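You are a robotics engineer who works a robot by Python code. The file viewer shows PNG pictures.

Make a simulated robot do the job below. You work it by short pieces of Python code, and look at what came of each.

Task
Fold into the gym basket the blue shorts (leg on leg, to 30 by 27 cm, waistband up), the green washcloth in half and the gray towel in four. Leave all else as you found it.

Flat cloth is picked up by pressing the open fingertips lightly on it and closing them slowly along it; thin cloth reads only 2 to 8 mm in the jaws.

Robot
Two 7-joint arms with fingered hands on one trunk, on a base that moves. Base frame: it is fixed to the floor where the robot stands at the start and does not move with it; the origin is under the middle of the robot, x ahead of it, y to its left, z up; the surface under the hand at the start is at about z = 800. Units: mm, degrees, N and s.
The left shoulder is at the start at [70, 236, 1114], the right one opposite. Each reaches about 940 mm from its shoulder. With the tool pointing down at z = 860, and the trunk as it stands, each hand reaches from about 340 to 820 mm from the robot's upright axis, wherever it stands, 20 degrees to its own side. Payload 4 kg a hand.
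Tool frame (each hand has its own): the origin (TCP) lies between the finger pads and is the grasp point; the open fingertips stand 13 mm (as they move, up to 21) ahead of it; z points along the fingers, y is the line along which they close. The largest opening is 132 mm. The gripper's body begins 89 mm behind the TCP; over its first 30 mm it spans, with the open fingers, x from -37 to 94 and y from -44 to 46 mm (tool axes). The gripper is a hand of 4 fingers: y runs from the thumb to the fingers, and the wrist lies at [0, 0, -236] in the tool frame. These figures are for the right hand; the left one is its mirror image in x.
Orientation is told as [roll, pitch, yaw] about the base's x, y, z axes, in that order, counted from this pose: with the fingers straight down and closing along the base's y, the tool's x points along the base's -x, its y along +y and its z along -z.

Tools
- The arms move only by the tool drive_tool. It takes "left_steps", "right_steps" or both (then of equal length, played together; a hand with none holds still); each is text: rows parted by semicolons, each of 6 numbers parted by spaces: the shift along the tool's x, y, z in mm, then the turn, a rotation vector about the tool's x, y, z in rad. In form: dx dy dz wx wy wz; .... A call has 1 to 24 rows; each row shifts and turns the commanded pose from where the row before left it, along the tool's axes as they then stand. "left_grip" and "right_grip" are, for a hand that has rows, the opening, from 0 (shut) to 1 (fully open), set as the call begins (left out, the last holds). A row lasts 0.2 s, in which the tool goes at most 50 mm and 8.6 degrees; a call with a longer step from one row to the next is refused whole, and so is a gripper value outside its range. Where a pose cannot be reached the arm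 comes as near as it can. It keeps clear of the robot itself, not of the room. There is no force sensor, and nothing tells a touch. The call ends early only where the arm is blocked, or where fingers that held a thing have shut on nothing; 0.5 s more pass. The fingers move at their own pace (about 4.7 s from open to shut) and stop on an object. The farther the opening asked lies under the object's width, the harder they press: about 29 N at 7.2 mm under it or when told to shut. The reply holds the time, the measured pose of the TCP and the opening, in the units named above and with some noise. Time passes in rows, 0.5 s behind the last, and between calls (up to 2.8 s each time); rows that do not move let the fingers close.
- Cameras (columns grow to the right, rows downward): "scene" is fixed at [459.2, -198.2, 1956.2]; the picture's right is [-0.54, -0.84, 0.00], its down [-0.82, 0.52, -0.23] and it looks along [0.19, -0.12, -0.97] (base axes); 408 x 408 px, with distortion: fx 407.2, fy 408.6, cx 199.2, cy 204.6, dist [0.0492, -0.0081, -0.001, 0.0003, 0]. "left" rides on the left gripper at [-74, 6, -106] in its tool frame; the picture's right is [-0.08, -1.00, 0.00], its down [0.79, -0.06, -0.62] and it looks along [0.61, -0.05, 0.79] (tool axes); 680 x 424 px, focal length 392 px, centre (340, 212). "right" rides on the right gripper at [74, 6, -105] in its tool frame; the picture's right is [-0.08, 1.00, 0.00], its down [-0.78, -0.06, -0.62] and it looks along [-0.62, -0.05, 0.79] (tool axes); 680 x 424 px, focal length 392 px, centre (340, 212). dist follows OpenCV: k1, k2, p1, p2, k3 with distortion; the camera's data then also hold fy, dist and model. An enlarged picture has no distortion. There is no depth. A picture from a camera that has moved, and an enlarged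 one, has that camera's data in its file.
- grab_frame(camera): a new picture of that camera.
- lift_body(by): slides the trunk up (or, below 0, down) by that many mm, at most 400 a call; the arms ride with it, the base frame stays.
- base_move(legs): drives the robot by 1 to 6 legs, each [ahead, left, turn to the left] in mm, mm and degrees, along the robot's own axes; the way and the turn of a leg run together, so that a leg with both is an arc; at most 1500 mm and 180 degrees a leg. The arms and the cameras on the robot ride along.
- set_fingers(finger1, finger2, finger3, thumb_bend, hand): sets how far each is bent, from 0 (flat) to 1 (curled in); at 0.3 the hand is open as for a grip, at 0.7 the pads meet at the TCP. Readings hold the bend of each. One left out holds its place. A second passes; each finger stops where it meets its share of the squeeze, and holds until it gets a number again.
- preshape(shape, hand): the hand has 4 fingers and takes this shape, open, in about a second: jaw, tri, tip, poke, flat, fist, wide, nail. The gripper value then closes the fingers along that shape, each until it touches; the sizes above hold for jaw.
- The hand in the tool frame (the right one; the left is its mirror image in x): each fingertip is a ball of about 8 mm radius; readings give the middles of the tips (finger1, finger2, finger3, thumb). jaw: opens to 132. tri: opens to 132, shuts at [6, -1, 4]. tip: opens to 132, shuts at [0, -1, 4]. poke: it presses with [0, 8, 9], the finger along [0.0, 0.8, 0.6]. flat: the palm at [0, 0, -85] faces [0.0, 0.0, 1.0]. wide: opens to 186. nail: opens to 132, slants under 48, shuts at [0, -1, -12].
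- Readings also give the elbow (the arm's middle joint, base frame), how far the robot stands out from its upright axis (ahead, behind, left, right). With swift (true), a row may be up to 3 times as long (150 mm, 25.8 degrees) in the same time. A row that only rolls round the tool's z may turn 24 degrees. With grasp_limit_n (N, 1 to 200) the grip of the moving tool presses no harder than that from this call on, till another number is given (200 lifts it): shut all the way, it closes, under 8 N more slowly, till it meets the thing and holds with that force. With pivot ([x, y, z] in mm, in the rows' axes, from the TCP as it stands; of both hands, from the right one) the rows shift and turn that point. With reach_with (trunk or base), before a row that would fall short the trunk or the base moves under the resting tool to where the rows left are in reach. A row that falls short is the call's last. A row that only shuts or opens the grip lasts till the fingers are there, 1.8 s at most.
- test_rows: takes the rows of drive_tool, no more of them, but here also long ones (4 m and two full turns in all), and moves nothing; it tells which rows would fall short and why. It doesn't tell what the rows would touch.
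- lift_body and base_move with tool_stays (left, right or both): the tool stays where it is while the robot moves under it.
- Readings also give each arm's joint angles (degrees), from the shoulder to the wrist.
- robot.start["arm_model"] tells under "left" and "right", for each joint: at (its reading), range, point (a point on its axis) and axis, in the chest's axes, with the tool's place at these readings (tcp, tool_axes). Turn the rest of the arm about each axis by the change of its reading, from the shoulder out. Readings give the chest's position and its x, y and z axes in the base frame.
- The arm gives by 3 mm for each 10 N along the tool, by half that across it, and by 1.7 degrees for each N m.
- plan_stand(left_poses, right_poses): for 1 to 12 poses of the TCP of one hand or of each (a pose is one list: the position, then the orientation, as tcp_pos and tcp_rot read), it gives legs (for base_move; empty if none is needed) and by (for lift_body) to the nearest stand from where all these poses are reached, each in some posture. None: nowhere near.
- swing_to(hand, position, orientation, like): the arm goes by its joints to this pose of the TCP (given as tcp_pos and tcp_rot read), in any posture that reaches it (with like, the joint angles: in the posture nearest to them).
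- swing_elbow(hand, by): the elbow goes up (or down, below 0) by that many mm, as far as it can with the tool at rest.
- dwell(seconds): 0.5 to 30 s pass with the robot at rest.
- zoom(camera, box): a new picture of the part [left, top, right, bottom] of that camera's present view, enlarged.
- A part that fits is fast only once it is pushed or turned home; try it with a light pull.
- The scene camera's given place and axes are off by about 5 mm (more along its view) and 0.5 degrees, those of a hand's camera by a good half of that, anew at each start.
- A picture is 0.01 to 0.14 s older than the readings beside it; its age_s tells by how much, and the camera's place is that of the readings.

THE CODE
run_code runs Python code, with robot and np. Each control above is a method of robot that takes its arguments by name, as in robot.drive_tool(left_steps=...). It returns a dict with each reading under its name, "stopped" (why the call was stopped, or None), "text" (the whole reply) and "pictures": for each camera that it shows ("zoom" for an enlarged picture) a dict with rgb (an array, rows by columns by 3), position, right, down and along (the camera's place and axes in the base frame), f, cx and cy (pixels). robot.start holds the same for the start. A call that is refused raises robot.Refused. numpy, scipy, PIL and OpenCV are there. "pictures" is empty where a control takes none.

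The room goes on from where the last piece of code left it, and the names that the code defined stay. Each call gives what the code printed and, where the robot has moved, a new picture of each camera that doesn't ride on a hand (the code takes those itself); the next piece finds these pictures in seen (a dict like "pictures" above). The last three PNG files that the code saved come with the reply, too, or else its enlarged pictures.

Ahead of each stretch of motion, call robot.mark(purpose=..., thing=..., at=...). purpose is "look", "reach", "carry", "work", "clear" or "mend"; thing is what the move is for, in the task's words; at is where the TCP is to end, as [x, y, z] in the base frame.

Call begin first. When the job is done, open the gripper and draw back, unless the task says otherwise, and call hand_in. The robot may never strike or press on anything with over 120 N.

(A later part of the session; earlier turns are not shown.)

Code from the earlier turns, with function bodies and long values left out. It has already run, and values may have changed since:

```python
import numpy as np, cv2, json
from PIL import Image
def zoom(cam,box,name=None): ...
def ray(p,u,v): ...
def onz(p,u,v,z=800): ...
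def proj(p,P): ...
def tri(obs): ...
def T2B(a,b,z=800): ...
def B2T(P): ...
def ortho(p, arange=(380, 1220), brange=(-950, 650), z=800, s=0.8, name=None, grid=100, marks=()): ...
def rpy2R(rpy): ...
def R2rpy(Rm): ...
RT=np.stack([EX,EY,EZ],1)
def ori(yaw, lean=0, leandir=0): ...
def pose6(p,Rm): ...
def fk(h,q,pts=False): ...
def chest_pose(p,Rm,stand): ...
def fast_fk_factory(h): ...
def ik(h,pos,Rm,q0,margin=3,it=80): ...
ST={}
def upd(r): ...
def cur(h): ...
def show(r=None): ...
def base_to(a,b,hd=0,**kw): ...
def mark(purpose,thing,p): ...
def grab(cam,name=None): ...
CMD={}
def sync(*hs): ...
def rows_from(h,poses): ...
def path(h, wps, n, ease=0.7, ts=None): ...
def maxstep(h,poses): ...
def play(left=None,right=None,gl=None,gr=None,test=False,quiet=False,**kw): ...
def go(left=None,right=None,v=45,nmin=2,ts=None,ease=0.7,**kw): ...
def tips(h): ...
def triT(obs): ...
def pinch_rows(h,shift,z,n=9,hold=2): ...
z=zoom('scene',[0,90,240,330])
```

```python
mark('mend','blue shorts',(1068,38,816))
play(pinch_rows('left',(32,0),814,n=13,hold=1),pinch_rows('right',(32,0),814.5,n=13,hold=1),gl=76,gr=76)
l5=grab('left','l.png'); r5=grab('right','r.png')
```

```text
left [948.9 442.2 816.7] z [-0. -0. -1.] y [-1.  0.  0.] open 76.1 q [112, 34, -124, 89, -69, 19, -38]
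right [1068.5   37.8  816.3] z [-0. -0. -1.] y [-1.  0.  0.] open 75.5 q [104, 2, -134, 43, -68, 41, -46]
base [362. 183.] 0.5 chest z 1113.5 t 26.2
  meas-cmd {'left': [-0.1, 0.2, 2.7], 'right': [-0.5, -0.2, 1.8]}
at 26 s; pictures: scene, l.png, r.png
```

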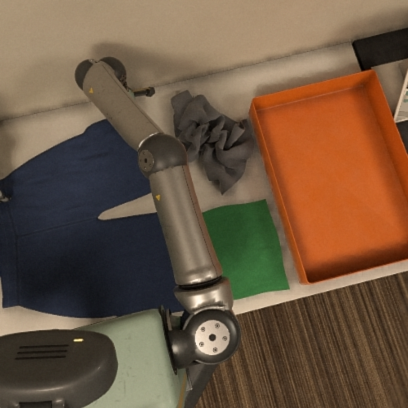

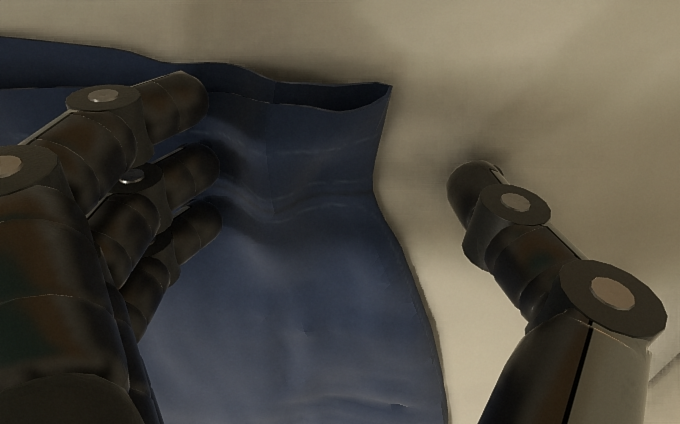

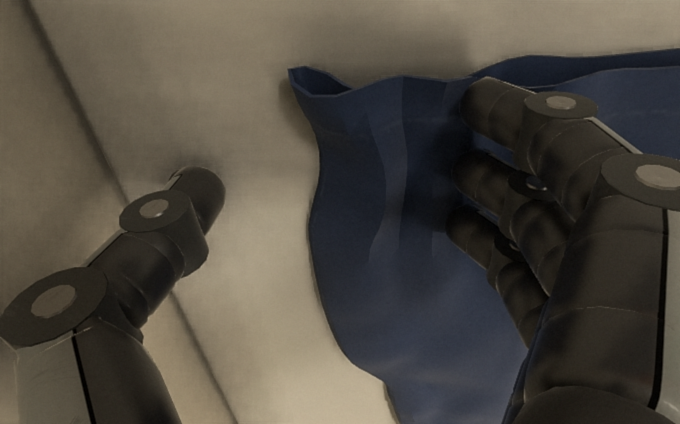

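```python
mark('mend','blue shorts',(1068,20,875))
go([((949,442,835),None),((950,452,875),ori(180))],[((1066,38,835),None),((1064,20,875),ori(0,6))],ts=[1,7],ease=0.5)
for h in ('left','right'):
    r=upd(robot.preshape(shape='tip',hand=h)); print(ST[h+'_fingertips'],ST[h+'_bend'])
show()
l6=grab('left','l.png'); r6=grab('right','r.png')
a=ortho(l6,arange=(860,1060),brange=(300,520),z=804,s=3,grid=20,marks=tips('left'))
b=ortho(r6,arange=(980,1180),brange=(-40,180),z=804,s=3,grid=20,marks=tips('right'))
Image.fromarray((np.clip(np.hstack([a,b])*1.5,0,255)).astype(np.uint8)).save('o.png')
```

```text
left [949.5 452.2 875.7] z [-0. -0. -1.] y [-0. -1.  0.] open 77.0 q [118, 35, -122, 88, -76, 22, 49]
right [1064.1   19.4  875.5] z [ 0.1  -0.   -0.99] y [-0.  1. -0.] open 75.7 q [109, 14, -119, 58, -74, 24, 44]
base [361. 183.] 0.5 chest z 1113.4 t 30.2
  meas-cmd {'left': [-0.5, 0.2, 0.7], 'right': [0.1, -0.6, 0.5]}
[[-23.5, 97.3, -8.7], [0.1, 72.4, 5.3], [23.2, 98.8, -8.4], [0.1, -71.8, 5.6]] [0.06, 0.3, 0.05, 0.32]
[[22.9, 97.6, -7.6], [0.0, 74.0, 5.7], [-23.2, 100.1, -9.1], [-0.2, -72.5, 4.7]] [0.07, 0.3, 0.03, 0.31]
left [949.5 452.2 875.8] z [-0. -0. -1.] y [-0. -1.  0.] open 131.3 q [118, 35, -122, 88, -76, 22, 49]
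right [1063.8   19.4  875.6] z [ 0.1  -0.   -0.99] y [-0.01  1.   -0.  ] open 131.6 q [109, 14, -119, 58, -74, 24, 44]
base [361. 183.] 0.5 chest z 1113.4 t 32.0
at 32 s; pictures: scene, l.png, r.png, o.png
```

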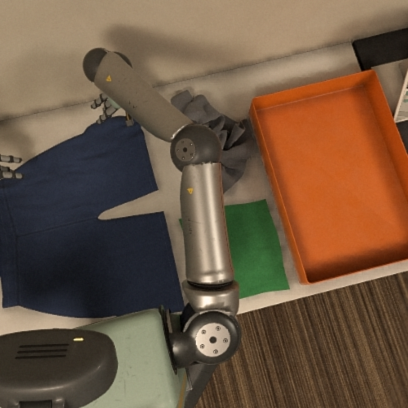

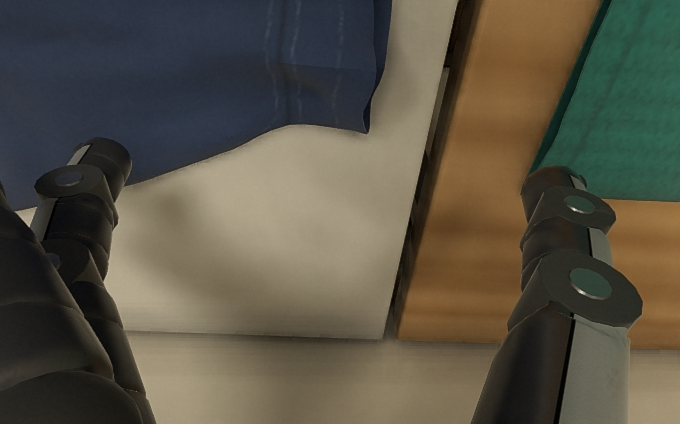

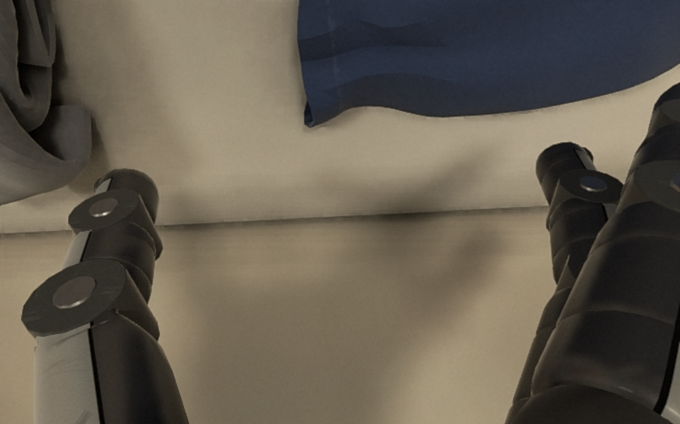

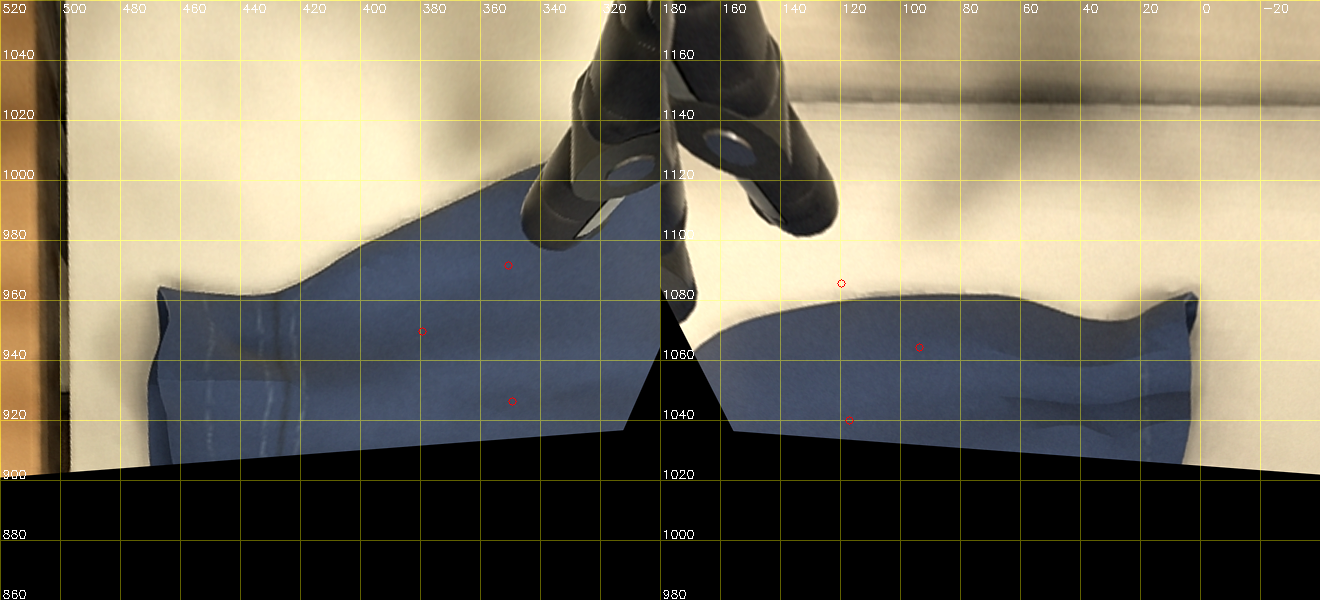

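```python
mark('reach','blue shorts',(1063,30,816))
play(path('left',[((951,439,826),None)],16,0.6),path('right',[((1062,30,826),None)],16,0.6),gl=32,gr=32)
print(ST['left_fingertips'],ST['right_fingertips'])
l7=grab('left','l.png'); r7=grab('right','r.png')
a=ortho(l7,arange=(880,1000),brange=(380,500),z=806,s=5,grid=20,marks=tips('left'))
b=ortho(r7,arange=(1000,1120),brange=(-30,90),z=806,s=5,grid=20,marks=tips('right'))
Image.fromarray((np.clip(np.hstack([a,b])*1.5,0,255)).astype(np.uint8)).save('o.png')
```

```text
left [950.4 440.1 827.1] z [-0. -0. -1.] y [-0. -1.  0.] open 32.1 q [113, 34, -123, 89, -71, 19, 52]
right [1061.8   29.2  826.8] z [ 0.1  -0.   -0.99] y [-0.01  1.   -0.  ] open 33.0 q [105, 14, -118, 59, -71, 20, 47]
base [361. 183.] 0.5 chest z 1113.1 t 36.5
  meas-cmd {'left': [-0.6, 1.1, 1.1], 'right': [-0.2, -0.8, 0.8]}
[[-23.0, 103.3, -12.0], [-0.9, 24.2, 4.5], [22.1, 99.6, -10.1], [0.4, -25.5, 4.0]] [[23.3, 96.9, -8.2], [0.5, 23.9, 4.9], [-22.9, 102.2, -12.0], [0.0, -25.2, 3.3]]
at 36 s; pictures: scene, l.png, r.png, o.png
```

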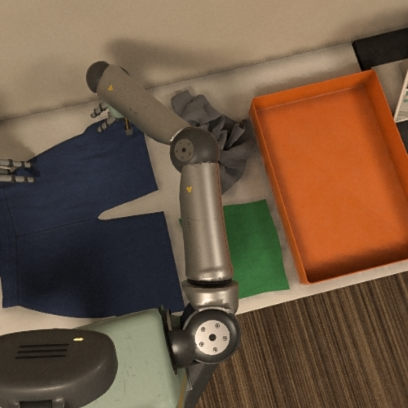

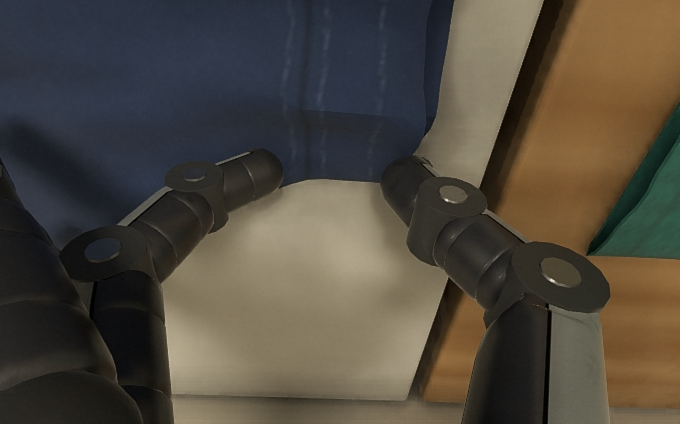

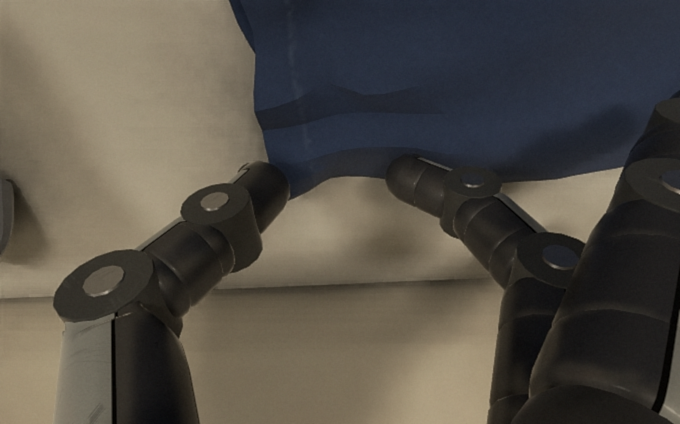

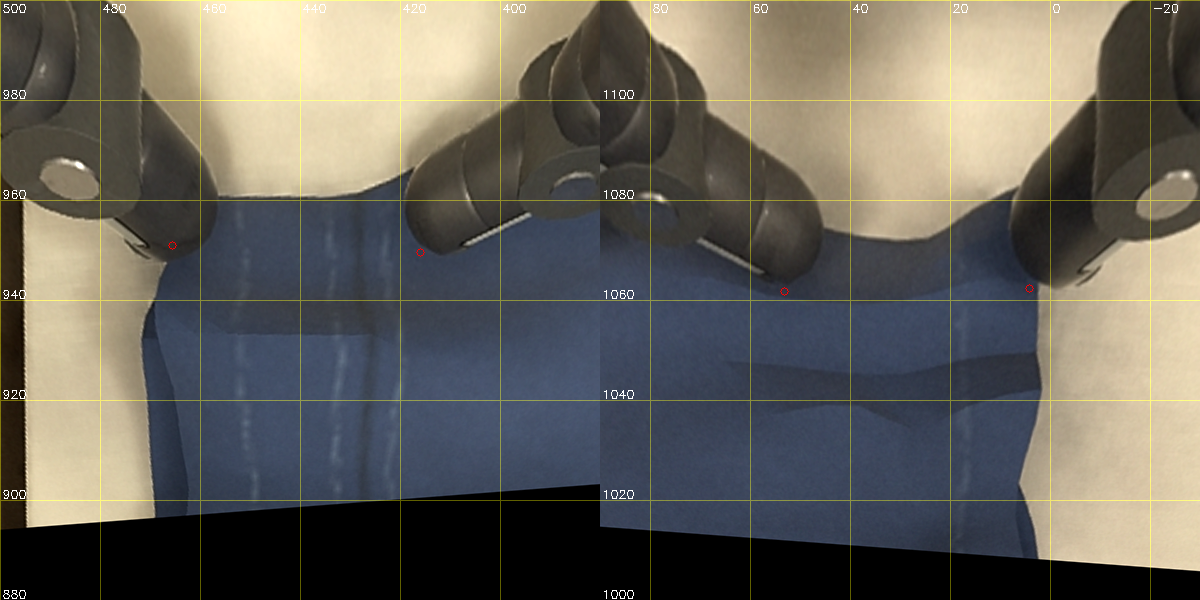

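```python
go([((949,435,813),None)],[((1061,33,813),None)],v=7,ease=0.8)
mark('work','blue shorts',(1061,43,816))
play(pinch_rows('left',(0,-10),813.5,n=5,hold=2),pinch_rows('right',(0,10),813.5,n=5,hold=2),gl=0,gr=0)
print(ST['left_fingertips'],ST['right_fingertips'])
zoom('left',[220,80,460,230],'zl.png'); zoom('right',[220,80,460,230],'zr.png')
```

```text
left [948.3 436.  816.1] z [ 0.  0. -1.] y [-0. -1. -0.] open 32.3 q [112, 34, -123, 89, -70, 18, 52]
right [1061.1   31.9  815.6] z [ 0.1  -0.   -0.99] y [-0.  1. -0.] open 32.8 q [103, 14, -118, 59, -70, 19, 47]
base [362. 183.] 0.5 chest z 1113.2 t 37.4
  meas-cmd {'left': [-0.7, 1.0, 3.1], 'right': [0.1, -1.1, 2.6]}
left [948.9 426.3 815.9] z [ 0. -0. -1.] y [-0. -1.  0.] open 2.9 q [111, 33, -122, 89, -70, 18, 53]
right [1060.5   41.9  817.2] z [ 0.1   0.   -0.99] y [-0.  1.  0.] open 0.0 q [103, 13, -118, 58, -71, 19, 48]
base [361. 183.] 0.5 chest z 1113.0 t 39.3
  meas-cmd {'left': [-0.1, 1.3, 2.4], 'right': [-0.5, -1.1, 3.7]}
[[-22.3, 98.9, -9.3], [-0.4, 7.5, 5.8], [23.2, 96.5, -7.1], [0.1, -10.1, 2.7]] [[23.2, 102.5, -12.6], [-0.1, 10.1, 6.0], [-22.9, 102.2, -12.0], [-0.7, -12.4, 4.8]]
at 40 s; pictures: scene, zl.png, zr.png
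```

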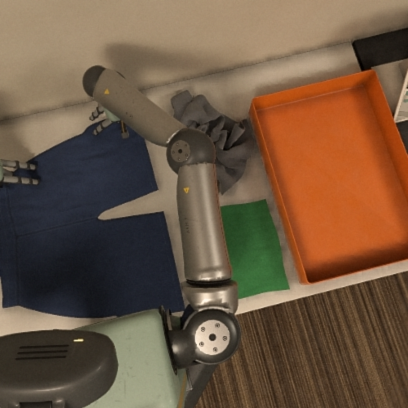

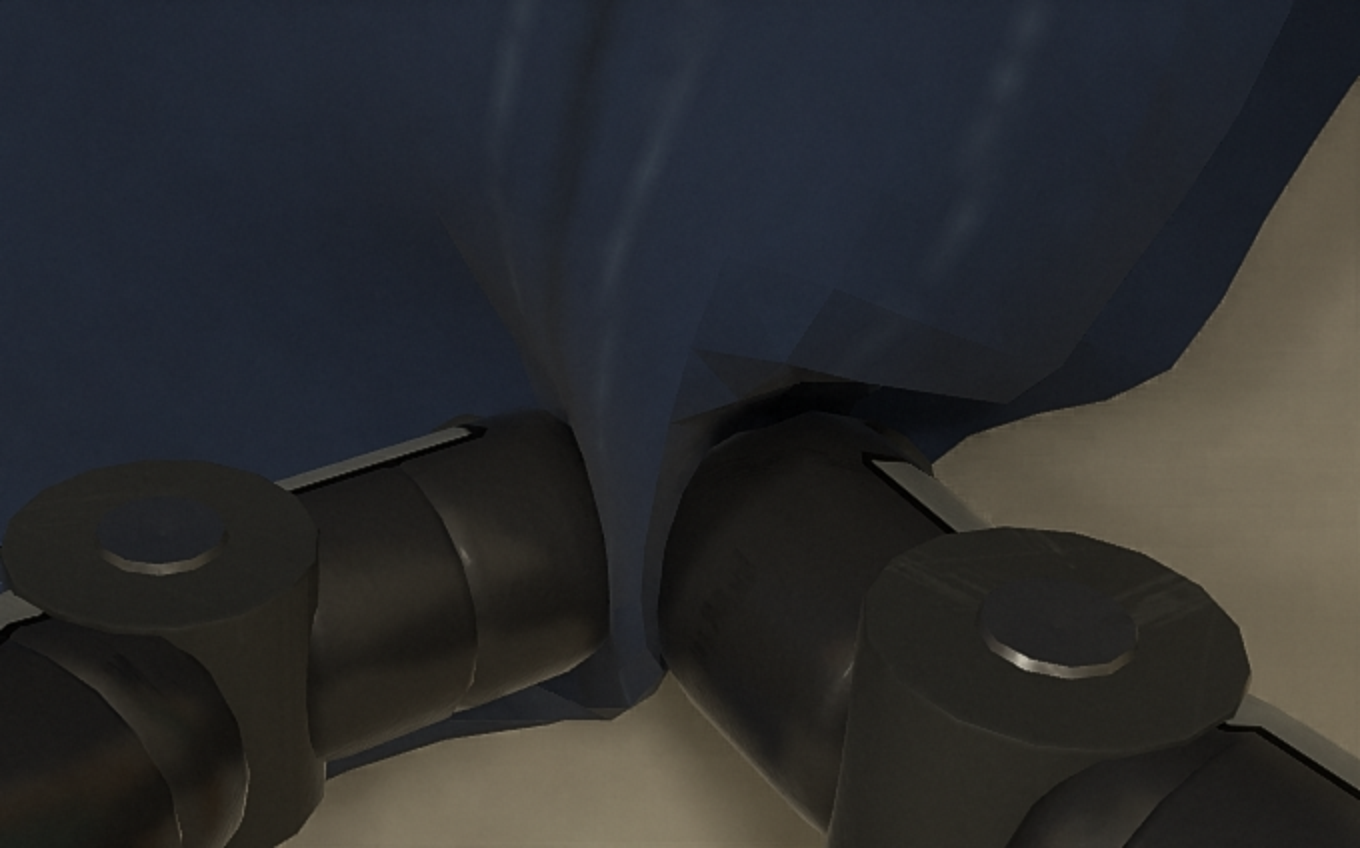

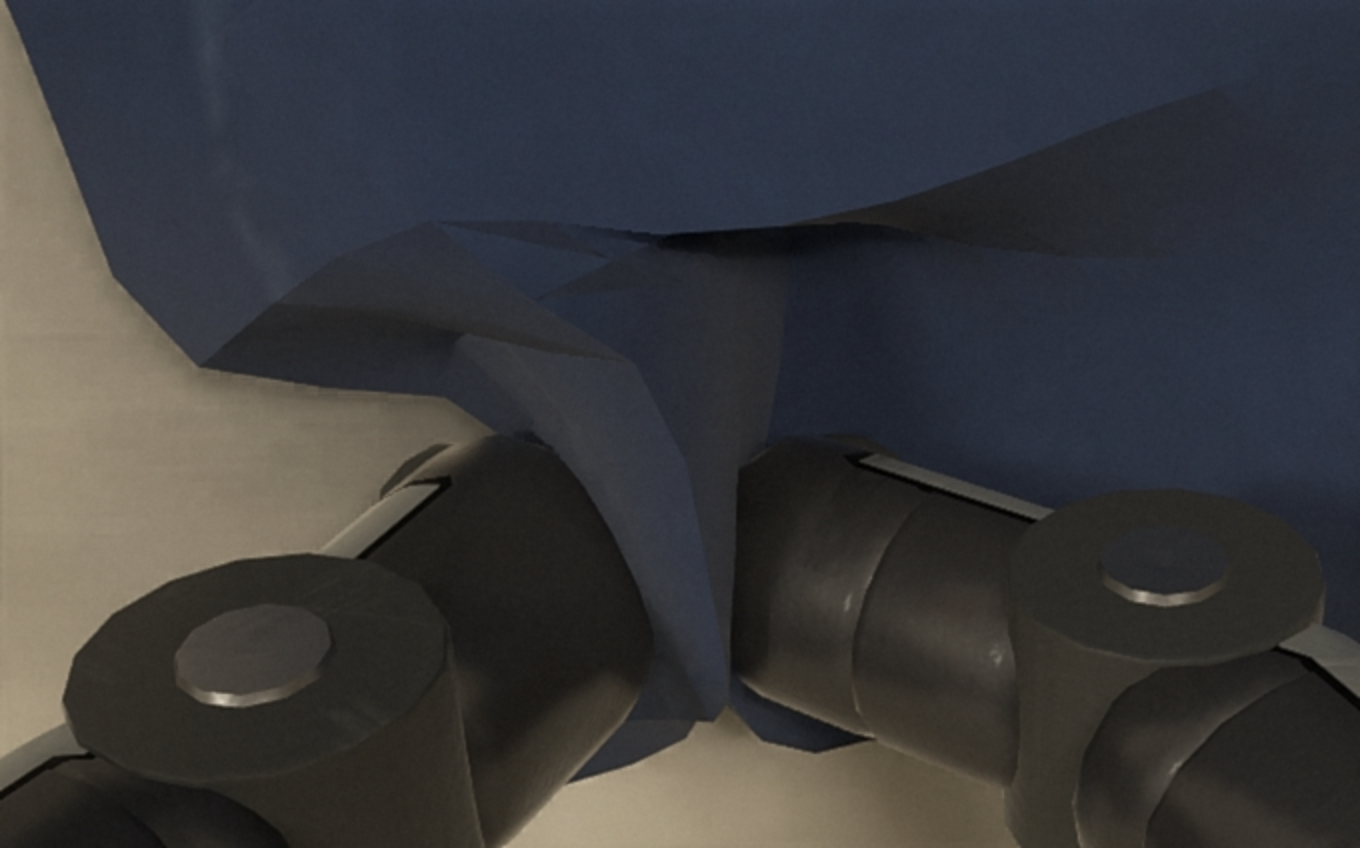

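```python
for st in ((50,183,1114),(30,183,1114)):
  for lean in (25,35,45):
    print(st,lean,[ (round(e),round(er,1)) for q,e,er in (ik('right',*chest_pose((491,43,835),ori(0,lean),st),np.array(ST['right_joint angles']),margin=2,it=200),ik('left',*chest_pose((610,428,835),ori(180,lean),st),np.array(ST['left_joint angles']),margin=2,it=200))])
mark('work','blue shorts',(955,43,1000))
go([((948,425,835),None),((950,427,892),ori(180,12))],[((1055,43,845),None),((955,43,1000),ori(0,15))],ts=[1,5],v=32)
l8=grab('left','l.png'); r8=grab('right','r.png')
z=zoom('scene',[0,90,240,330]); ortho(z,arange=(420,1160),brange=(-80,520),z=803,s=1.3,grid=50,name='o.png');
```

```text
(50, 183, 1114) 25 [(0, np.float64(0.0)), (0, np.float64(0.0))]
(50, 183, 1114) 35 [(13, np.float64(0.7)), (0, np.float64(0.0))]
(50, 183, 1114) 45 [(29, np.float64(1.2)), (0, np.float64(0.0))]
(30, 183, 1114) 25 [(0, np.float64(0.0)), (0, np.float64(0.0))]
(30, 183, 1114) 35 [(0, np.float64(0.0)), (0, np.float64(0.0))]
(30, 183, 1114) 45 [(14, np.float64(0.5)), (0, np.float64(0.0))]
left [949.6 427.3 893.3] z [ 0.21 -0.   -0.98] y [ 0.   -1.    0.01] open 2.6 q [121, 40, -119, 103, -70, 10, 60]
right [ 955.4   42.9 1000.9] z [ 0.26 -0.01 -0.97] y [ 0.    1.   -0.01] open 1.5 q [132, 26, -117, 99, -72, 22, 71]
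base [361. 183.] 0.5 chest z 1114.1 t 42.9
  meas-cmd {'left': [-0.4, 0.3, 1.3], 'right': [0.4, -0.1, 0.9]}
at 43 s; pictures: scene, l.png, r.png, o.png
```

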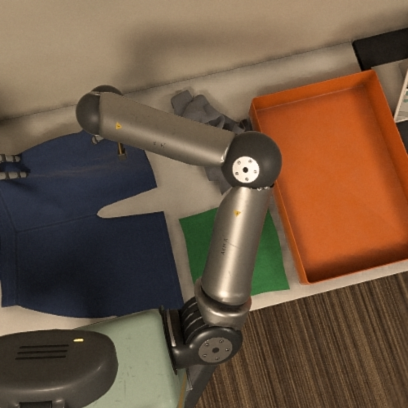

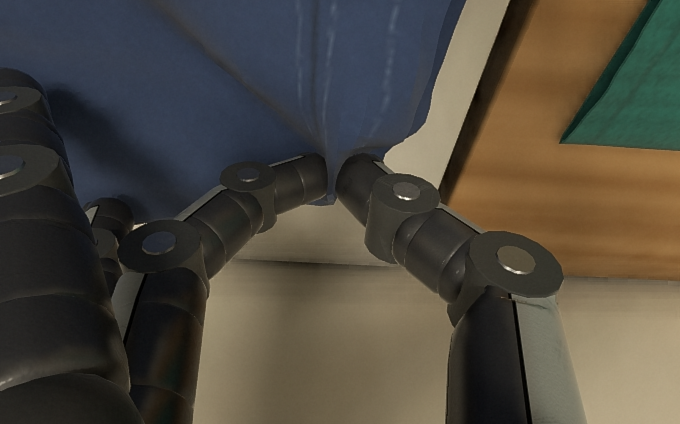

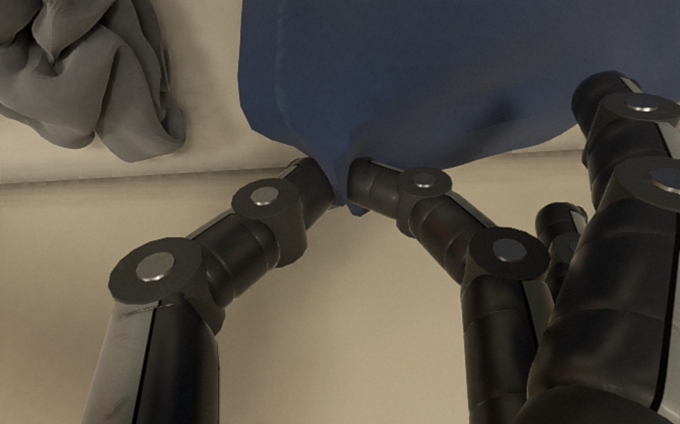

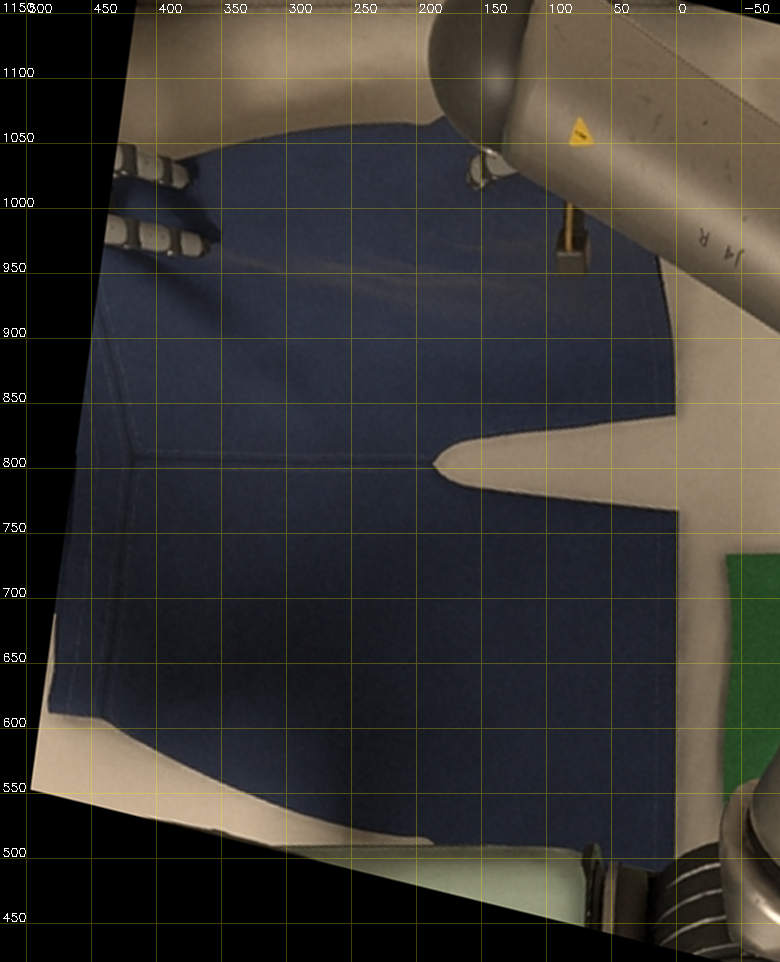

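```python
mark('work','blue shorts',(660,43,1000))
base_to(66,183); sync()
l8=grab('left','l.png'); r8=grab('right','r.png')
z=zoom('scene',[0,130,240,370]); ortho(z,arange=(420,1000),brange=(-80,520),z=803,s=1.5,grid=50,name='o.png');
```

```text
left [656.3 419.3 893.3] z [ 0.21 -0.01 -0.98] y [-0.01 -1.    0.01] open 2.6 q [121, 40, -119, 102, -70, 10, 60]
right [ 656.7   34.2 1001. ] z [ 0.26 -0.01 -0.97] y [ 0.01  1.   -0.01] open 1.5 q [132, 26, -117, 99, -72, 22, 71]
base [ 69. 183.] -0.3 chest z 1114.1 t 45.9
at 46 s; pictures: scene, l.png, r.png, o.png
```

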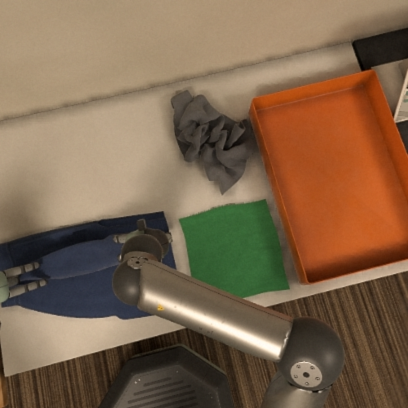

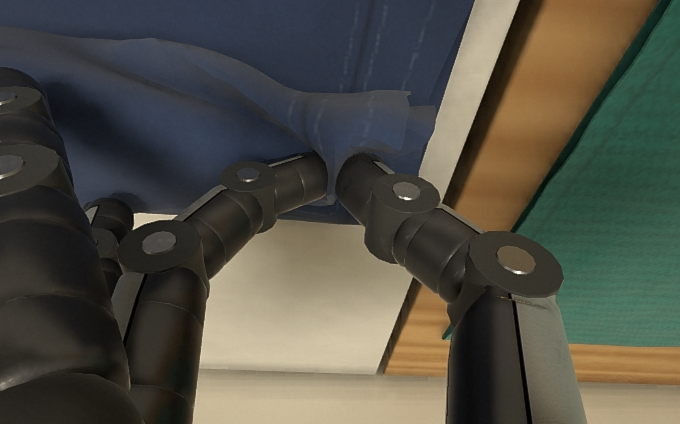

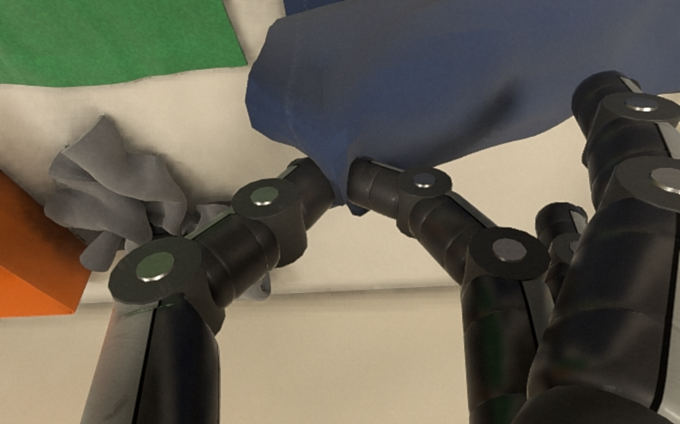

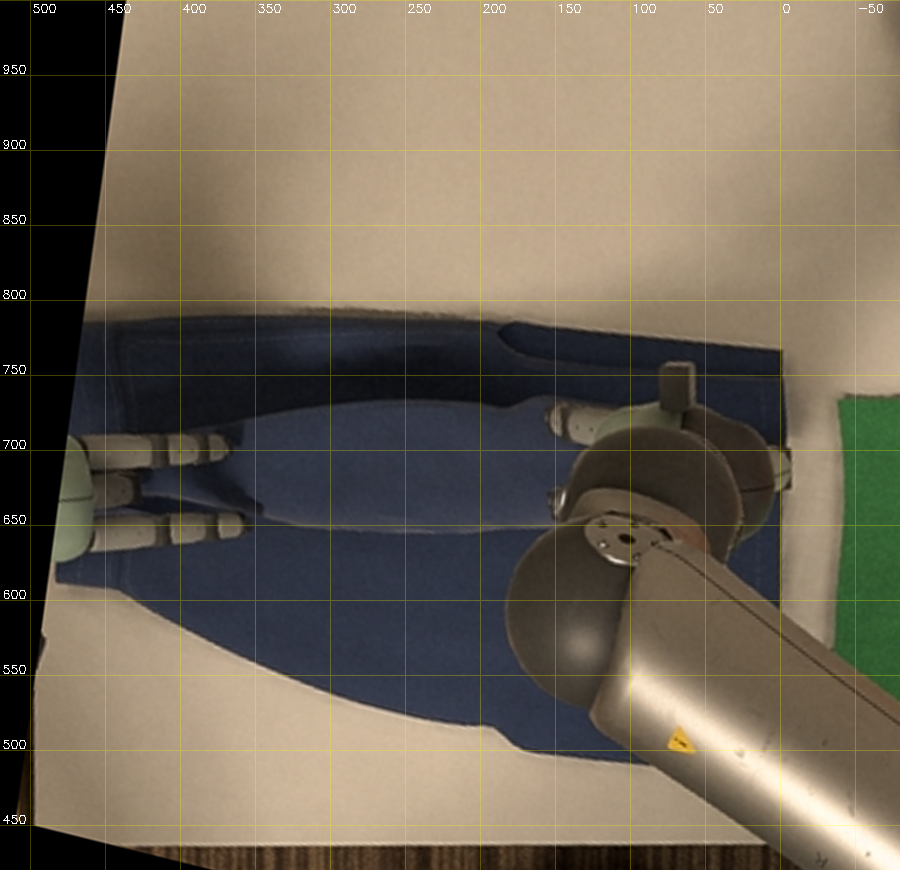

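```python
def ik_path(h,poses,stand,q0):
    q=np.array(q0,float); worst=0
    for p,Rm in poses:
        q,e,er=ik(h,*chest_pose(p,Rm,stand),q,margin=2,it=60); worst=max(worst,e+er*5)
    return round(worst),q.round().astype(int).tolist()
for st in ((69,183,1114),(69,183,1300),(69,183,1400),(0,183,1114),(0,183,1300),(-80,183,1114),(-80,183,1250),(-160,183,1114)):
    out=[]
    for lean in (60,90):
        pr=path('right',[((503,30,845),ori(0,lean))],12); pl=path('left',[((619,440,850 if lean==60 else 905),ori(180,lean))],12)
        out.append((lean,ik_path('right',pr,st,ST['right_joint angles']),ik_path('left',pl,st,ST['left_joint angles'])))
    print(st); [print('    ',o) for o in out]
```

```text
(69, 183, 1114)
     (60, (73, [122, -21, -145, 142, -82, -47, 170]), (0, [105, 68, -135, 138, -5, -63, 20]))
     (90, (237, [134, -21, -145, 142, -82, -49, 170]), (0, [45, 62, -101, 134, 82, -35, -67]))
(69, 183, 1300)
     (60, (0, [61, 31, -120, 121, -77, -104, 102]), (0, [74, 48, -145, 112, 54, -57, -11]))
     (90, (105, [68, 11, -145, 101, -43, -113, 99]), (0, [30, 48, -102, 100, 82, -22, -49]))
(69, 183, 1400)
     (60, (35, [50, 26, -145, 96, 82, -63, -27]), (0, [63, 38, -145, 93, 54, -54, -1]))
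     (90, (67, [44, 0, -145, 62, -65, -113, 127]), (0, [26, 37, -104, 75, 82, -19, -34]))
(0, 183, 1114)
     (60, (16, [119, -3, -145, 140, -82, -58, 154]), (0, [108, 59, -133, 126, -16, -56, 34]))
     (90, (36, [97, 22, -145, 132, -32, -113, 80]), (0, [76, 55, -130, 122, 82, -46, -48]))
(0, 183, 1300)
     (60, (3, [84, 15, -144, 116, -54, -86, 106]), (0, [82, 43, -145, 104, 31, -55, 13]))
     (90, (46, [68, 10, -145, 95, -50, -113, 106]), (0, [49, 42, -120, 90, 82, -34, -35]))
(-80, 183, 1114)
     (60, (0, [111, 26, -133, 128, -60, -63, 98]), (0, [107, 50, -131, 111, -17, -46, 38]))
     (90, (0, [95, 22, -140, 121, -47, -108, 93]), (0, [93, 45, -145, 107, 68, -54, -20]))
(-80, 183, 1250)
     (60, (0, [91, 30, -145, 115, 11, -73, 35]), (0, [92, 41, -141, 98, 8, -48, 30]))
     (90, (18, [73, 14, -139, 94, -68, -113, 118]), (0, [74, 34, -145, 85, 76, -52, -15]))
(-160, 183, 1114)
     (60, (25, [104, 35, -124, 115, -39, -58, 64]), (18, [98, 45, -120, 94, -19, -38, 33]))
     (90, (19, [96, 13, -141, 105, -72, -96, 122]), (13, [95, 40, -141, 93, 46, -52, 2]))
at 46 s; pictures: none, as the robot has not moved
```

```python
mark('work','blue shorts',(540,30,910))
base_to(-75,183,-0.3,tool_stays='both'); sync()
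WL=[((645,436,900),ori(180,75))]; WR=[((545,28,915),ori(0,80))]
r=go(WL,WR,test=True,v=25)
if 'every row' in r['text']:
    go(WL,WR,v=25)
l8=grab('left','l.png'); r8=grab('right','r.png')
z=zoom('scene',[0,130,240,370]); ortho(z,arange=(420,1000),brange=(-80,520),z=803,s=1.5,grid=50,name='o.png');
```

```text
left [653.7 419.9 893.3] z [ 0.21 -0.01 -0.98] y [-0.01 -1.    0.  ] open 2.6 q [112, 20, -125, 59, -67, 24, 40]
right [ 655.2   35.8 1001. ] z [ 0.26 -0.01 -0.97] y [ 0.01  1.   -0.  ] open 1.5 q [122, 7, -128, 54, -71, 34, 47]
base [-79. 181.] 0.2 chest z 1113.7 t 50.0
TEST every row is in reach
left fingertips at the last pose, as now bent (base frame): [[715.0, 127.0, 878.0], [751.0, 201.0, 899.0], [734.0, 132.0, 921.0], [756.0, 218.0, 899.0]]
right fingertips at the last pose, as now bent (base frame): [[550.0, -73.0, 891.0], [533.0, -140.0, 914.0], [558.0, -75.0, 936.0], [525.0, -156.0, 914.0]]
left [643.9 436.  899.6] z [ 0.96  0.   -0.26] y [-0. -1. -0.] open 2.6 q [97, 55, -125, 112, 12, -53, 10]
right [544.5  27.6 914.7] z [ 0.98  0.01 -0.17] y [-0.01  1.    0.  ] open 1.5 q [110, 29, -132, 127, -54, -84, 90]
base [-79. 181.] 0.2 chest z 1113.5 t 52.8
  meas-cmd {'left': [-1.1, -0.0, -0.4], 'right': [-0.5, -0.4, -0.3]}
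at 53 s; pictures: scene, l.png, r.png, o.png
```

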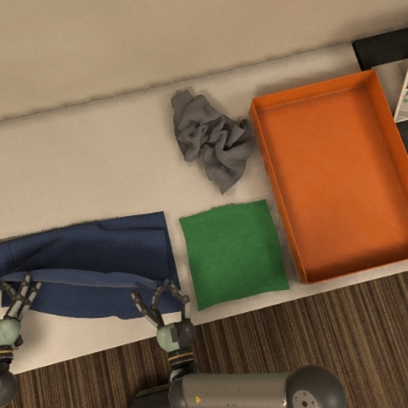

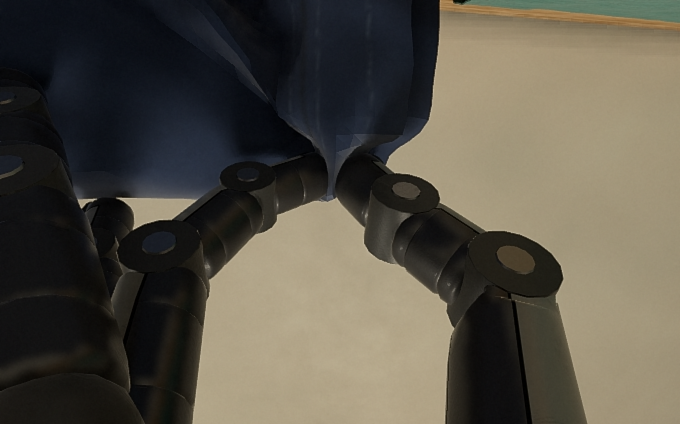

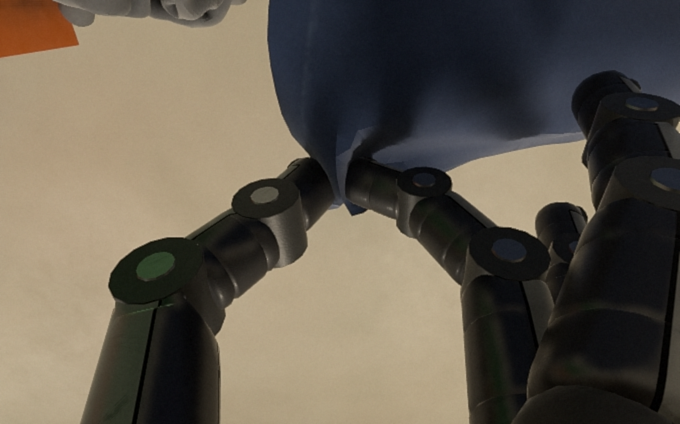

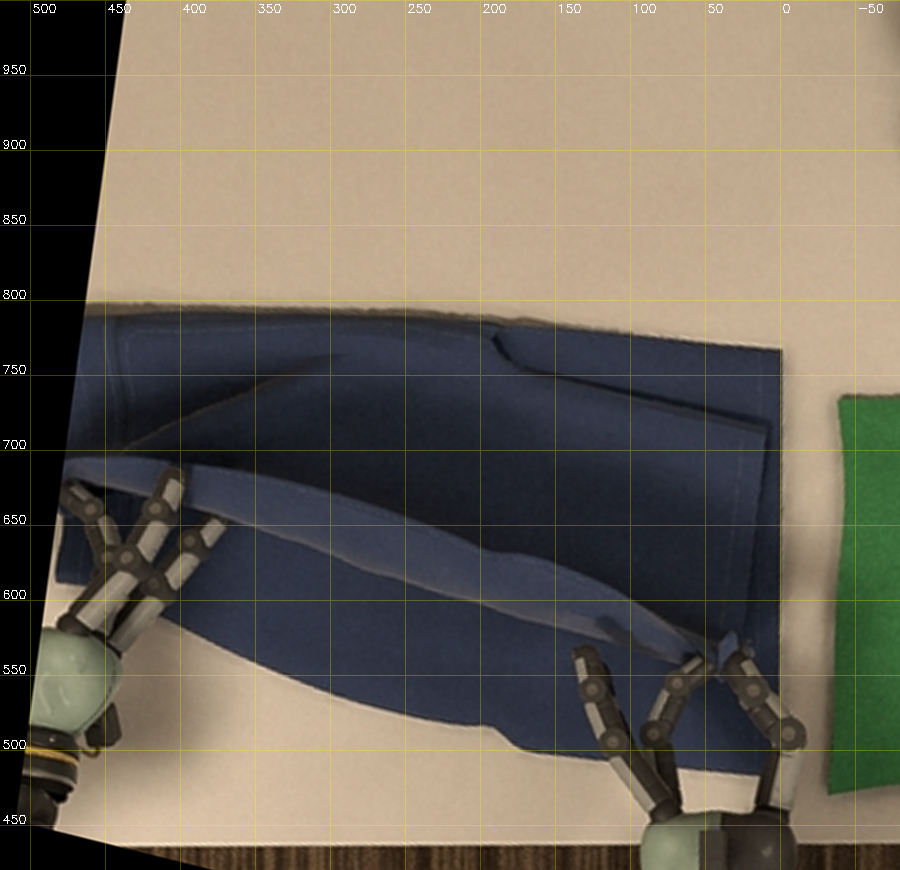

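```python
def hand_pts(h,p,Rm,open_=40):
    sx=1 if h=='right' else -1; P=[]
    for x in (-37,0,30,60,94):
        for y in ((-44,0,46) if x<45 else (-20,6,30)):
            for z in (-89,-119): P.append((sx*x,y,z))
    for x in (-40,40):
        for y in (-46,46): P.append((x,y,-138))
    for d in ((60,0),(-60,0),(0,60),(0,-60)): P.append((d[0],d[1],-236))
    return np.array(p)+(RT.T@Rm@np.array(P,float).T).T
def clear_table(h,poses):
    m=1e9
    for p,Rm in poses:
        Q=hand_pts(h,p,Rm); d=np.hypot(np.maximum(434-Q[:,0],0),np.maximum(Q[:,2]-801,0)); m=min(m,d.min(),(1150-Q[:,0]).min())
    return round(m)
pl=path('left',[((730,438,950),None),((818,440,972),None)],10); pr=path('right',[((680,28,1030),None),((818,28,1090),ori(0,75))],10)
print(maxstep('left',pl),maxstep('right',pr),clear_table('left',pl),clear_table('right',pr))
r=play(pl,pr,test=True)
if 'every row' in r['text']:
    mark('mend','blue shorts',(818,28,1090)); play(pl,pr)
l8=grab('left','l.png'); r8=grab('right','r.png')
z=zoom('scene',[0,130,240,370]); ortho(z,arange=(420,1000),brange=(-80,520),z=803,s=1.5,grid=50,name='o.png');
```

```text
(np.float64(25.681897985888426), np.float64(9.611221860542016e-15)) (np.float64(44.52856619136882), np.float64(1.389551346182013)) 37 49
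TEST every row is in reach
left fingertips at the last pose, as now bent (base frame): [[880.0, 76.0, 950.0], [917.0, 150.0, 971.0], [900.0, 81.0, 993.0], [921.0, 166.0, 971.0]]
right fingertips at the last pose, as now bent (base frame): [[807.0, -158.0, 1067.0], [791.0, -226.0, 1089.0], [818.0, -162.0, 1111.0], [784.0, -242.0, 1089.0]]
left [818.1 439.6 971.3] z [ 0.97  0.   -0.26] y [-0. -1. -0.] open 2.6 q [97, 38, -112, 74, -9, -32, 22]
right [ 817.9   28.7 1090.1] z [ 0.97  0.01 -0.26] y [-0.01  1.    0.  ] open 1.5 q [116, 22, -122, 73, -27, -30, 46]
base [-79. 181.] 0.2 chest z 1113.7 t 55.5
  meas-cmd {'left': [0.1, -0.4, -0.7], 'right': [-0.1, 0.7, 0.1]}
at 57 s; pictures: scene, l.png, r.png, o.png
```

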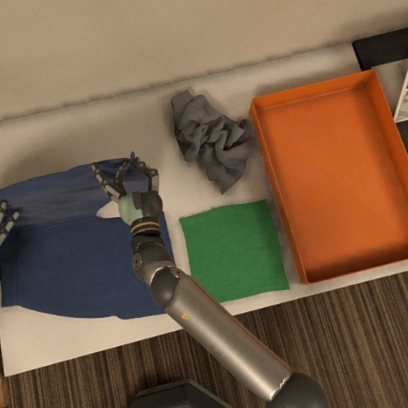

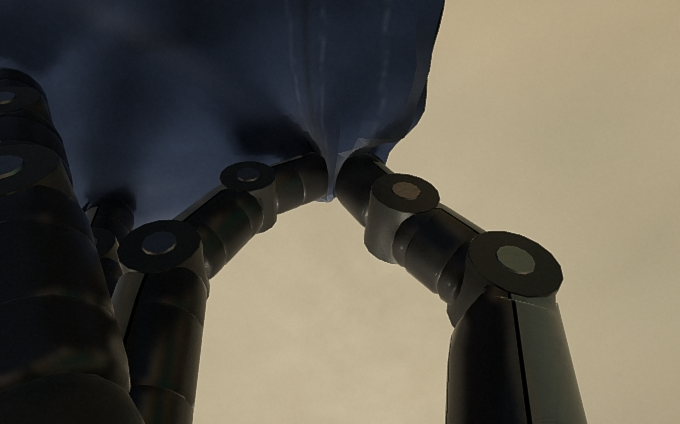

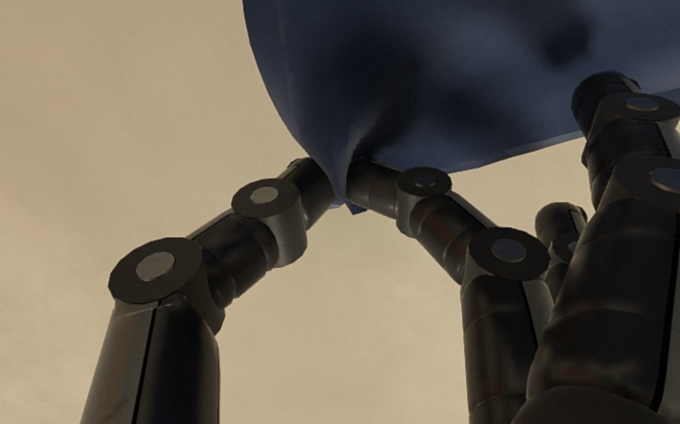

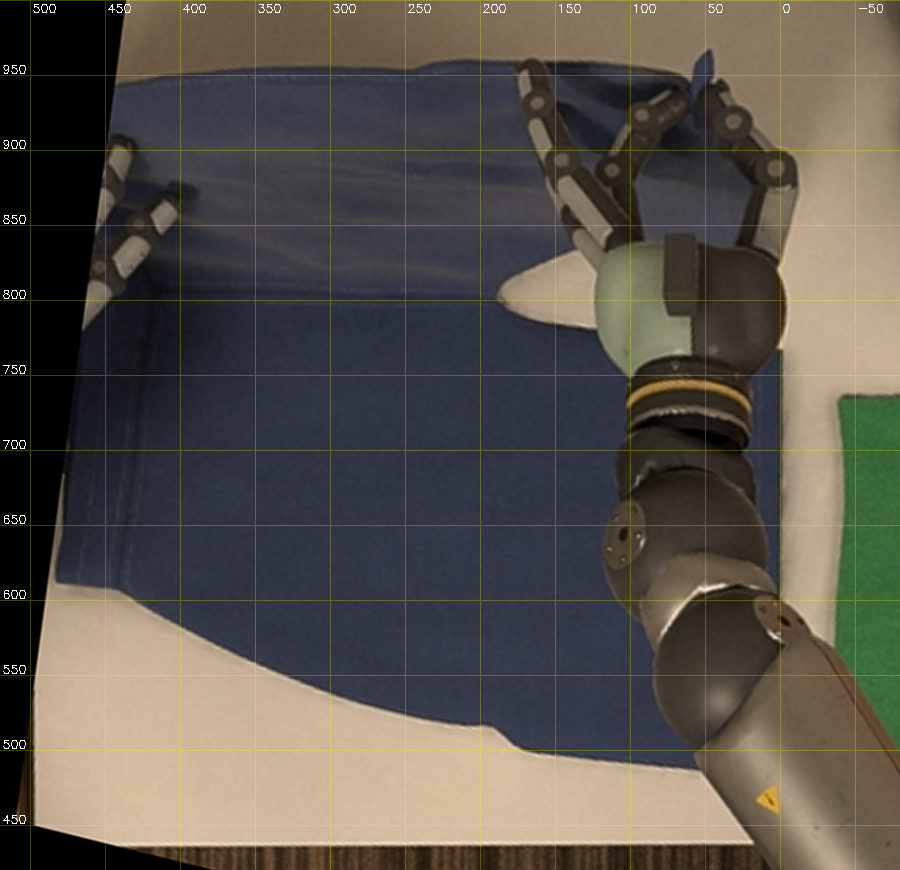

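```python
ts=[1,2.6,3.3,4.4]
pl=path('left',[((772,440,955),None),((702,440,895),ori(180,70)),((675,440,874),ori(180,66)),((660,440,864),ori(180,63))],12,ease=0.5,ts=ts)
pr=path('right',[((772,28,1074),None),((702,28,1010),None),((668,28,976),None),((615,28,925),ori(0,72))],12,ease=0.5,ts=ts)
print(maxstep('left',pl),maxstep('right',pr),clear_table('left',pl),clear_table('right',pr))
mark('work','blue shorts',(615,28,925)); play(pl,pr)
l8=grab('left','l.png'); r8=grab('right','r.png')
z=zoom('scene',[0,130,240,370]); ortho(z,arange=(420,1000),brange=(-80,520),z=803,s=1.5,grid=50,name='o.png');
```

```text
(np.float64(28.478430306028326), np.float64(2.563613621260327)) (np.float64(30.98844527997487), np.float64(0.9767558677936711)) 19 62
left [660.2 440.4 863.9] z [ 0.89 -0.   -0.45] y [-0. -1. -0.] open 2.6 q [96, 53, -116, 105, -15, -45, 26]
right [614.2  28.1 924.8] z [ 0.95  0.   -0.31] y [-0.  1. -0.] open 1.5 q [110, 37, -126, 117, -28, -65, 55]
base [-79. 181.] 0.2 chest z 1113.2 t 59.3
  meas-cmd {'left': [0.2, 0.4, -0.1], 'right': [-0.8, 0.1, -0.2]}
at 60 s; pictures: scene, l.png, r.png, o.png
```

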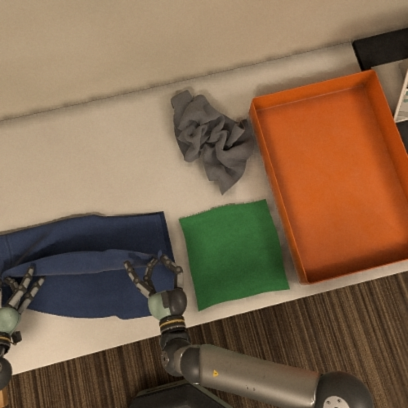

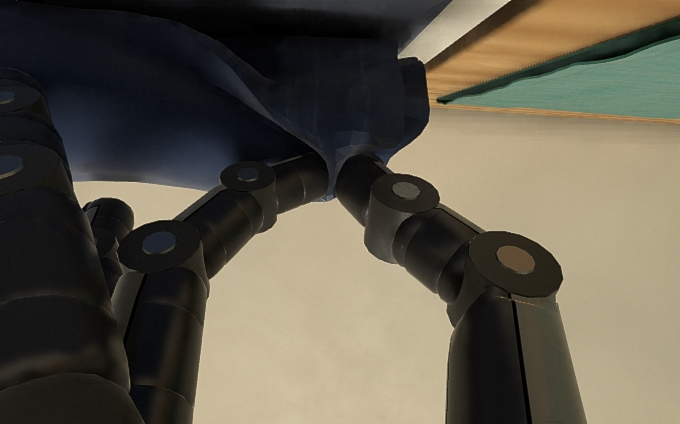

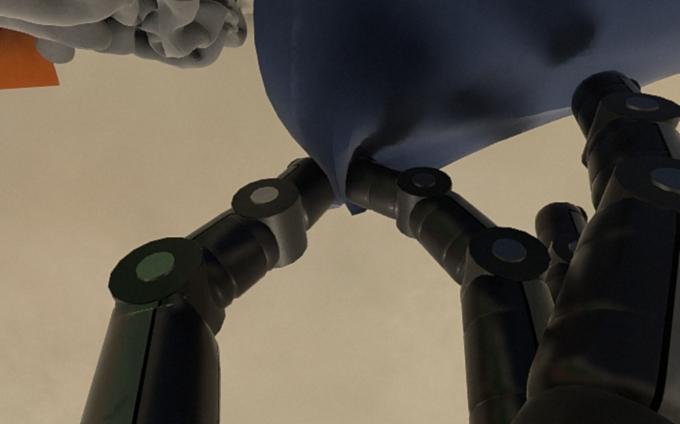

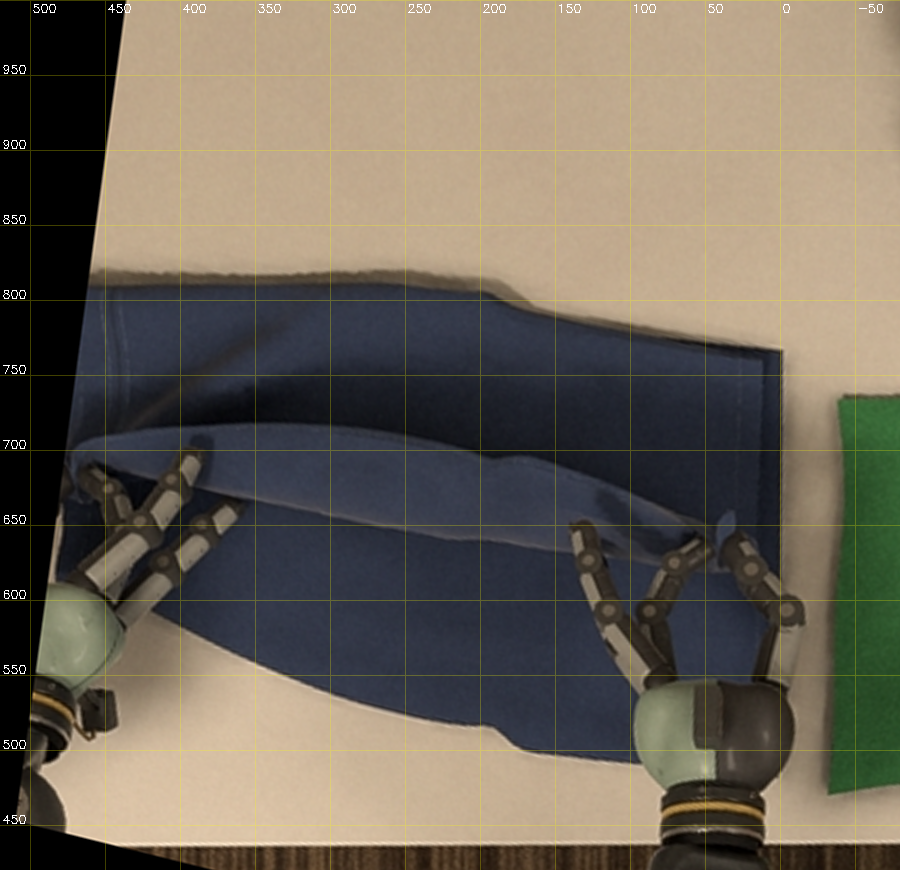

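```python
ts=[1,1.6,2.4]
pl=path('left',[((648,442,857),ori(180,61)),((642,443,854),ori(180,60)),((636,444,852),ori(180,60))],9,ease=0.5,ts=ts)
pr=path('right',[((562,22,874),ori(0,66)),((535,19,852),ori(0,66)),((514,17,838),ori(0,88))],9,ease=0.5,ts=ts)
print(maxstep('left',pl),maxstep('right',pr),clear_table('left',pl),clear_table('right',pr),[clear_table('right',[x]) for x in pr])
r=play(pl,pr,test=True)
```

```text
(np.float64(4.221430335621917), np.float64(0.6485740445552719)) (np.float64(22.007041542468258), np.float64(8.056399978129804)) 14 11 [54, 44, 33, 22, 13, 19, 12, 12, 11]
TEST every row is in reach
left fingertips at the last pose, as now bent (base frame): [[704.0, 139.0, 832.0], [745.0, 212.0, 850.0], [734.0, 141.0, 870.0], [750.0, 228.0, 850.0]]
right fingertips at the last pose, as now bent (base frame): [[520.0, -74.0, 814.0], [500.0, -140.0, 837.0], [522.0, -75.0, 860.0], [492.0, -156.0, 837.0]]
at 60 s; pictures: scene
```

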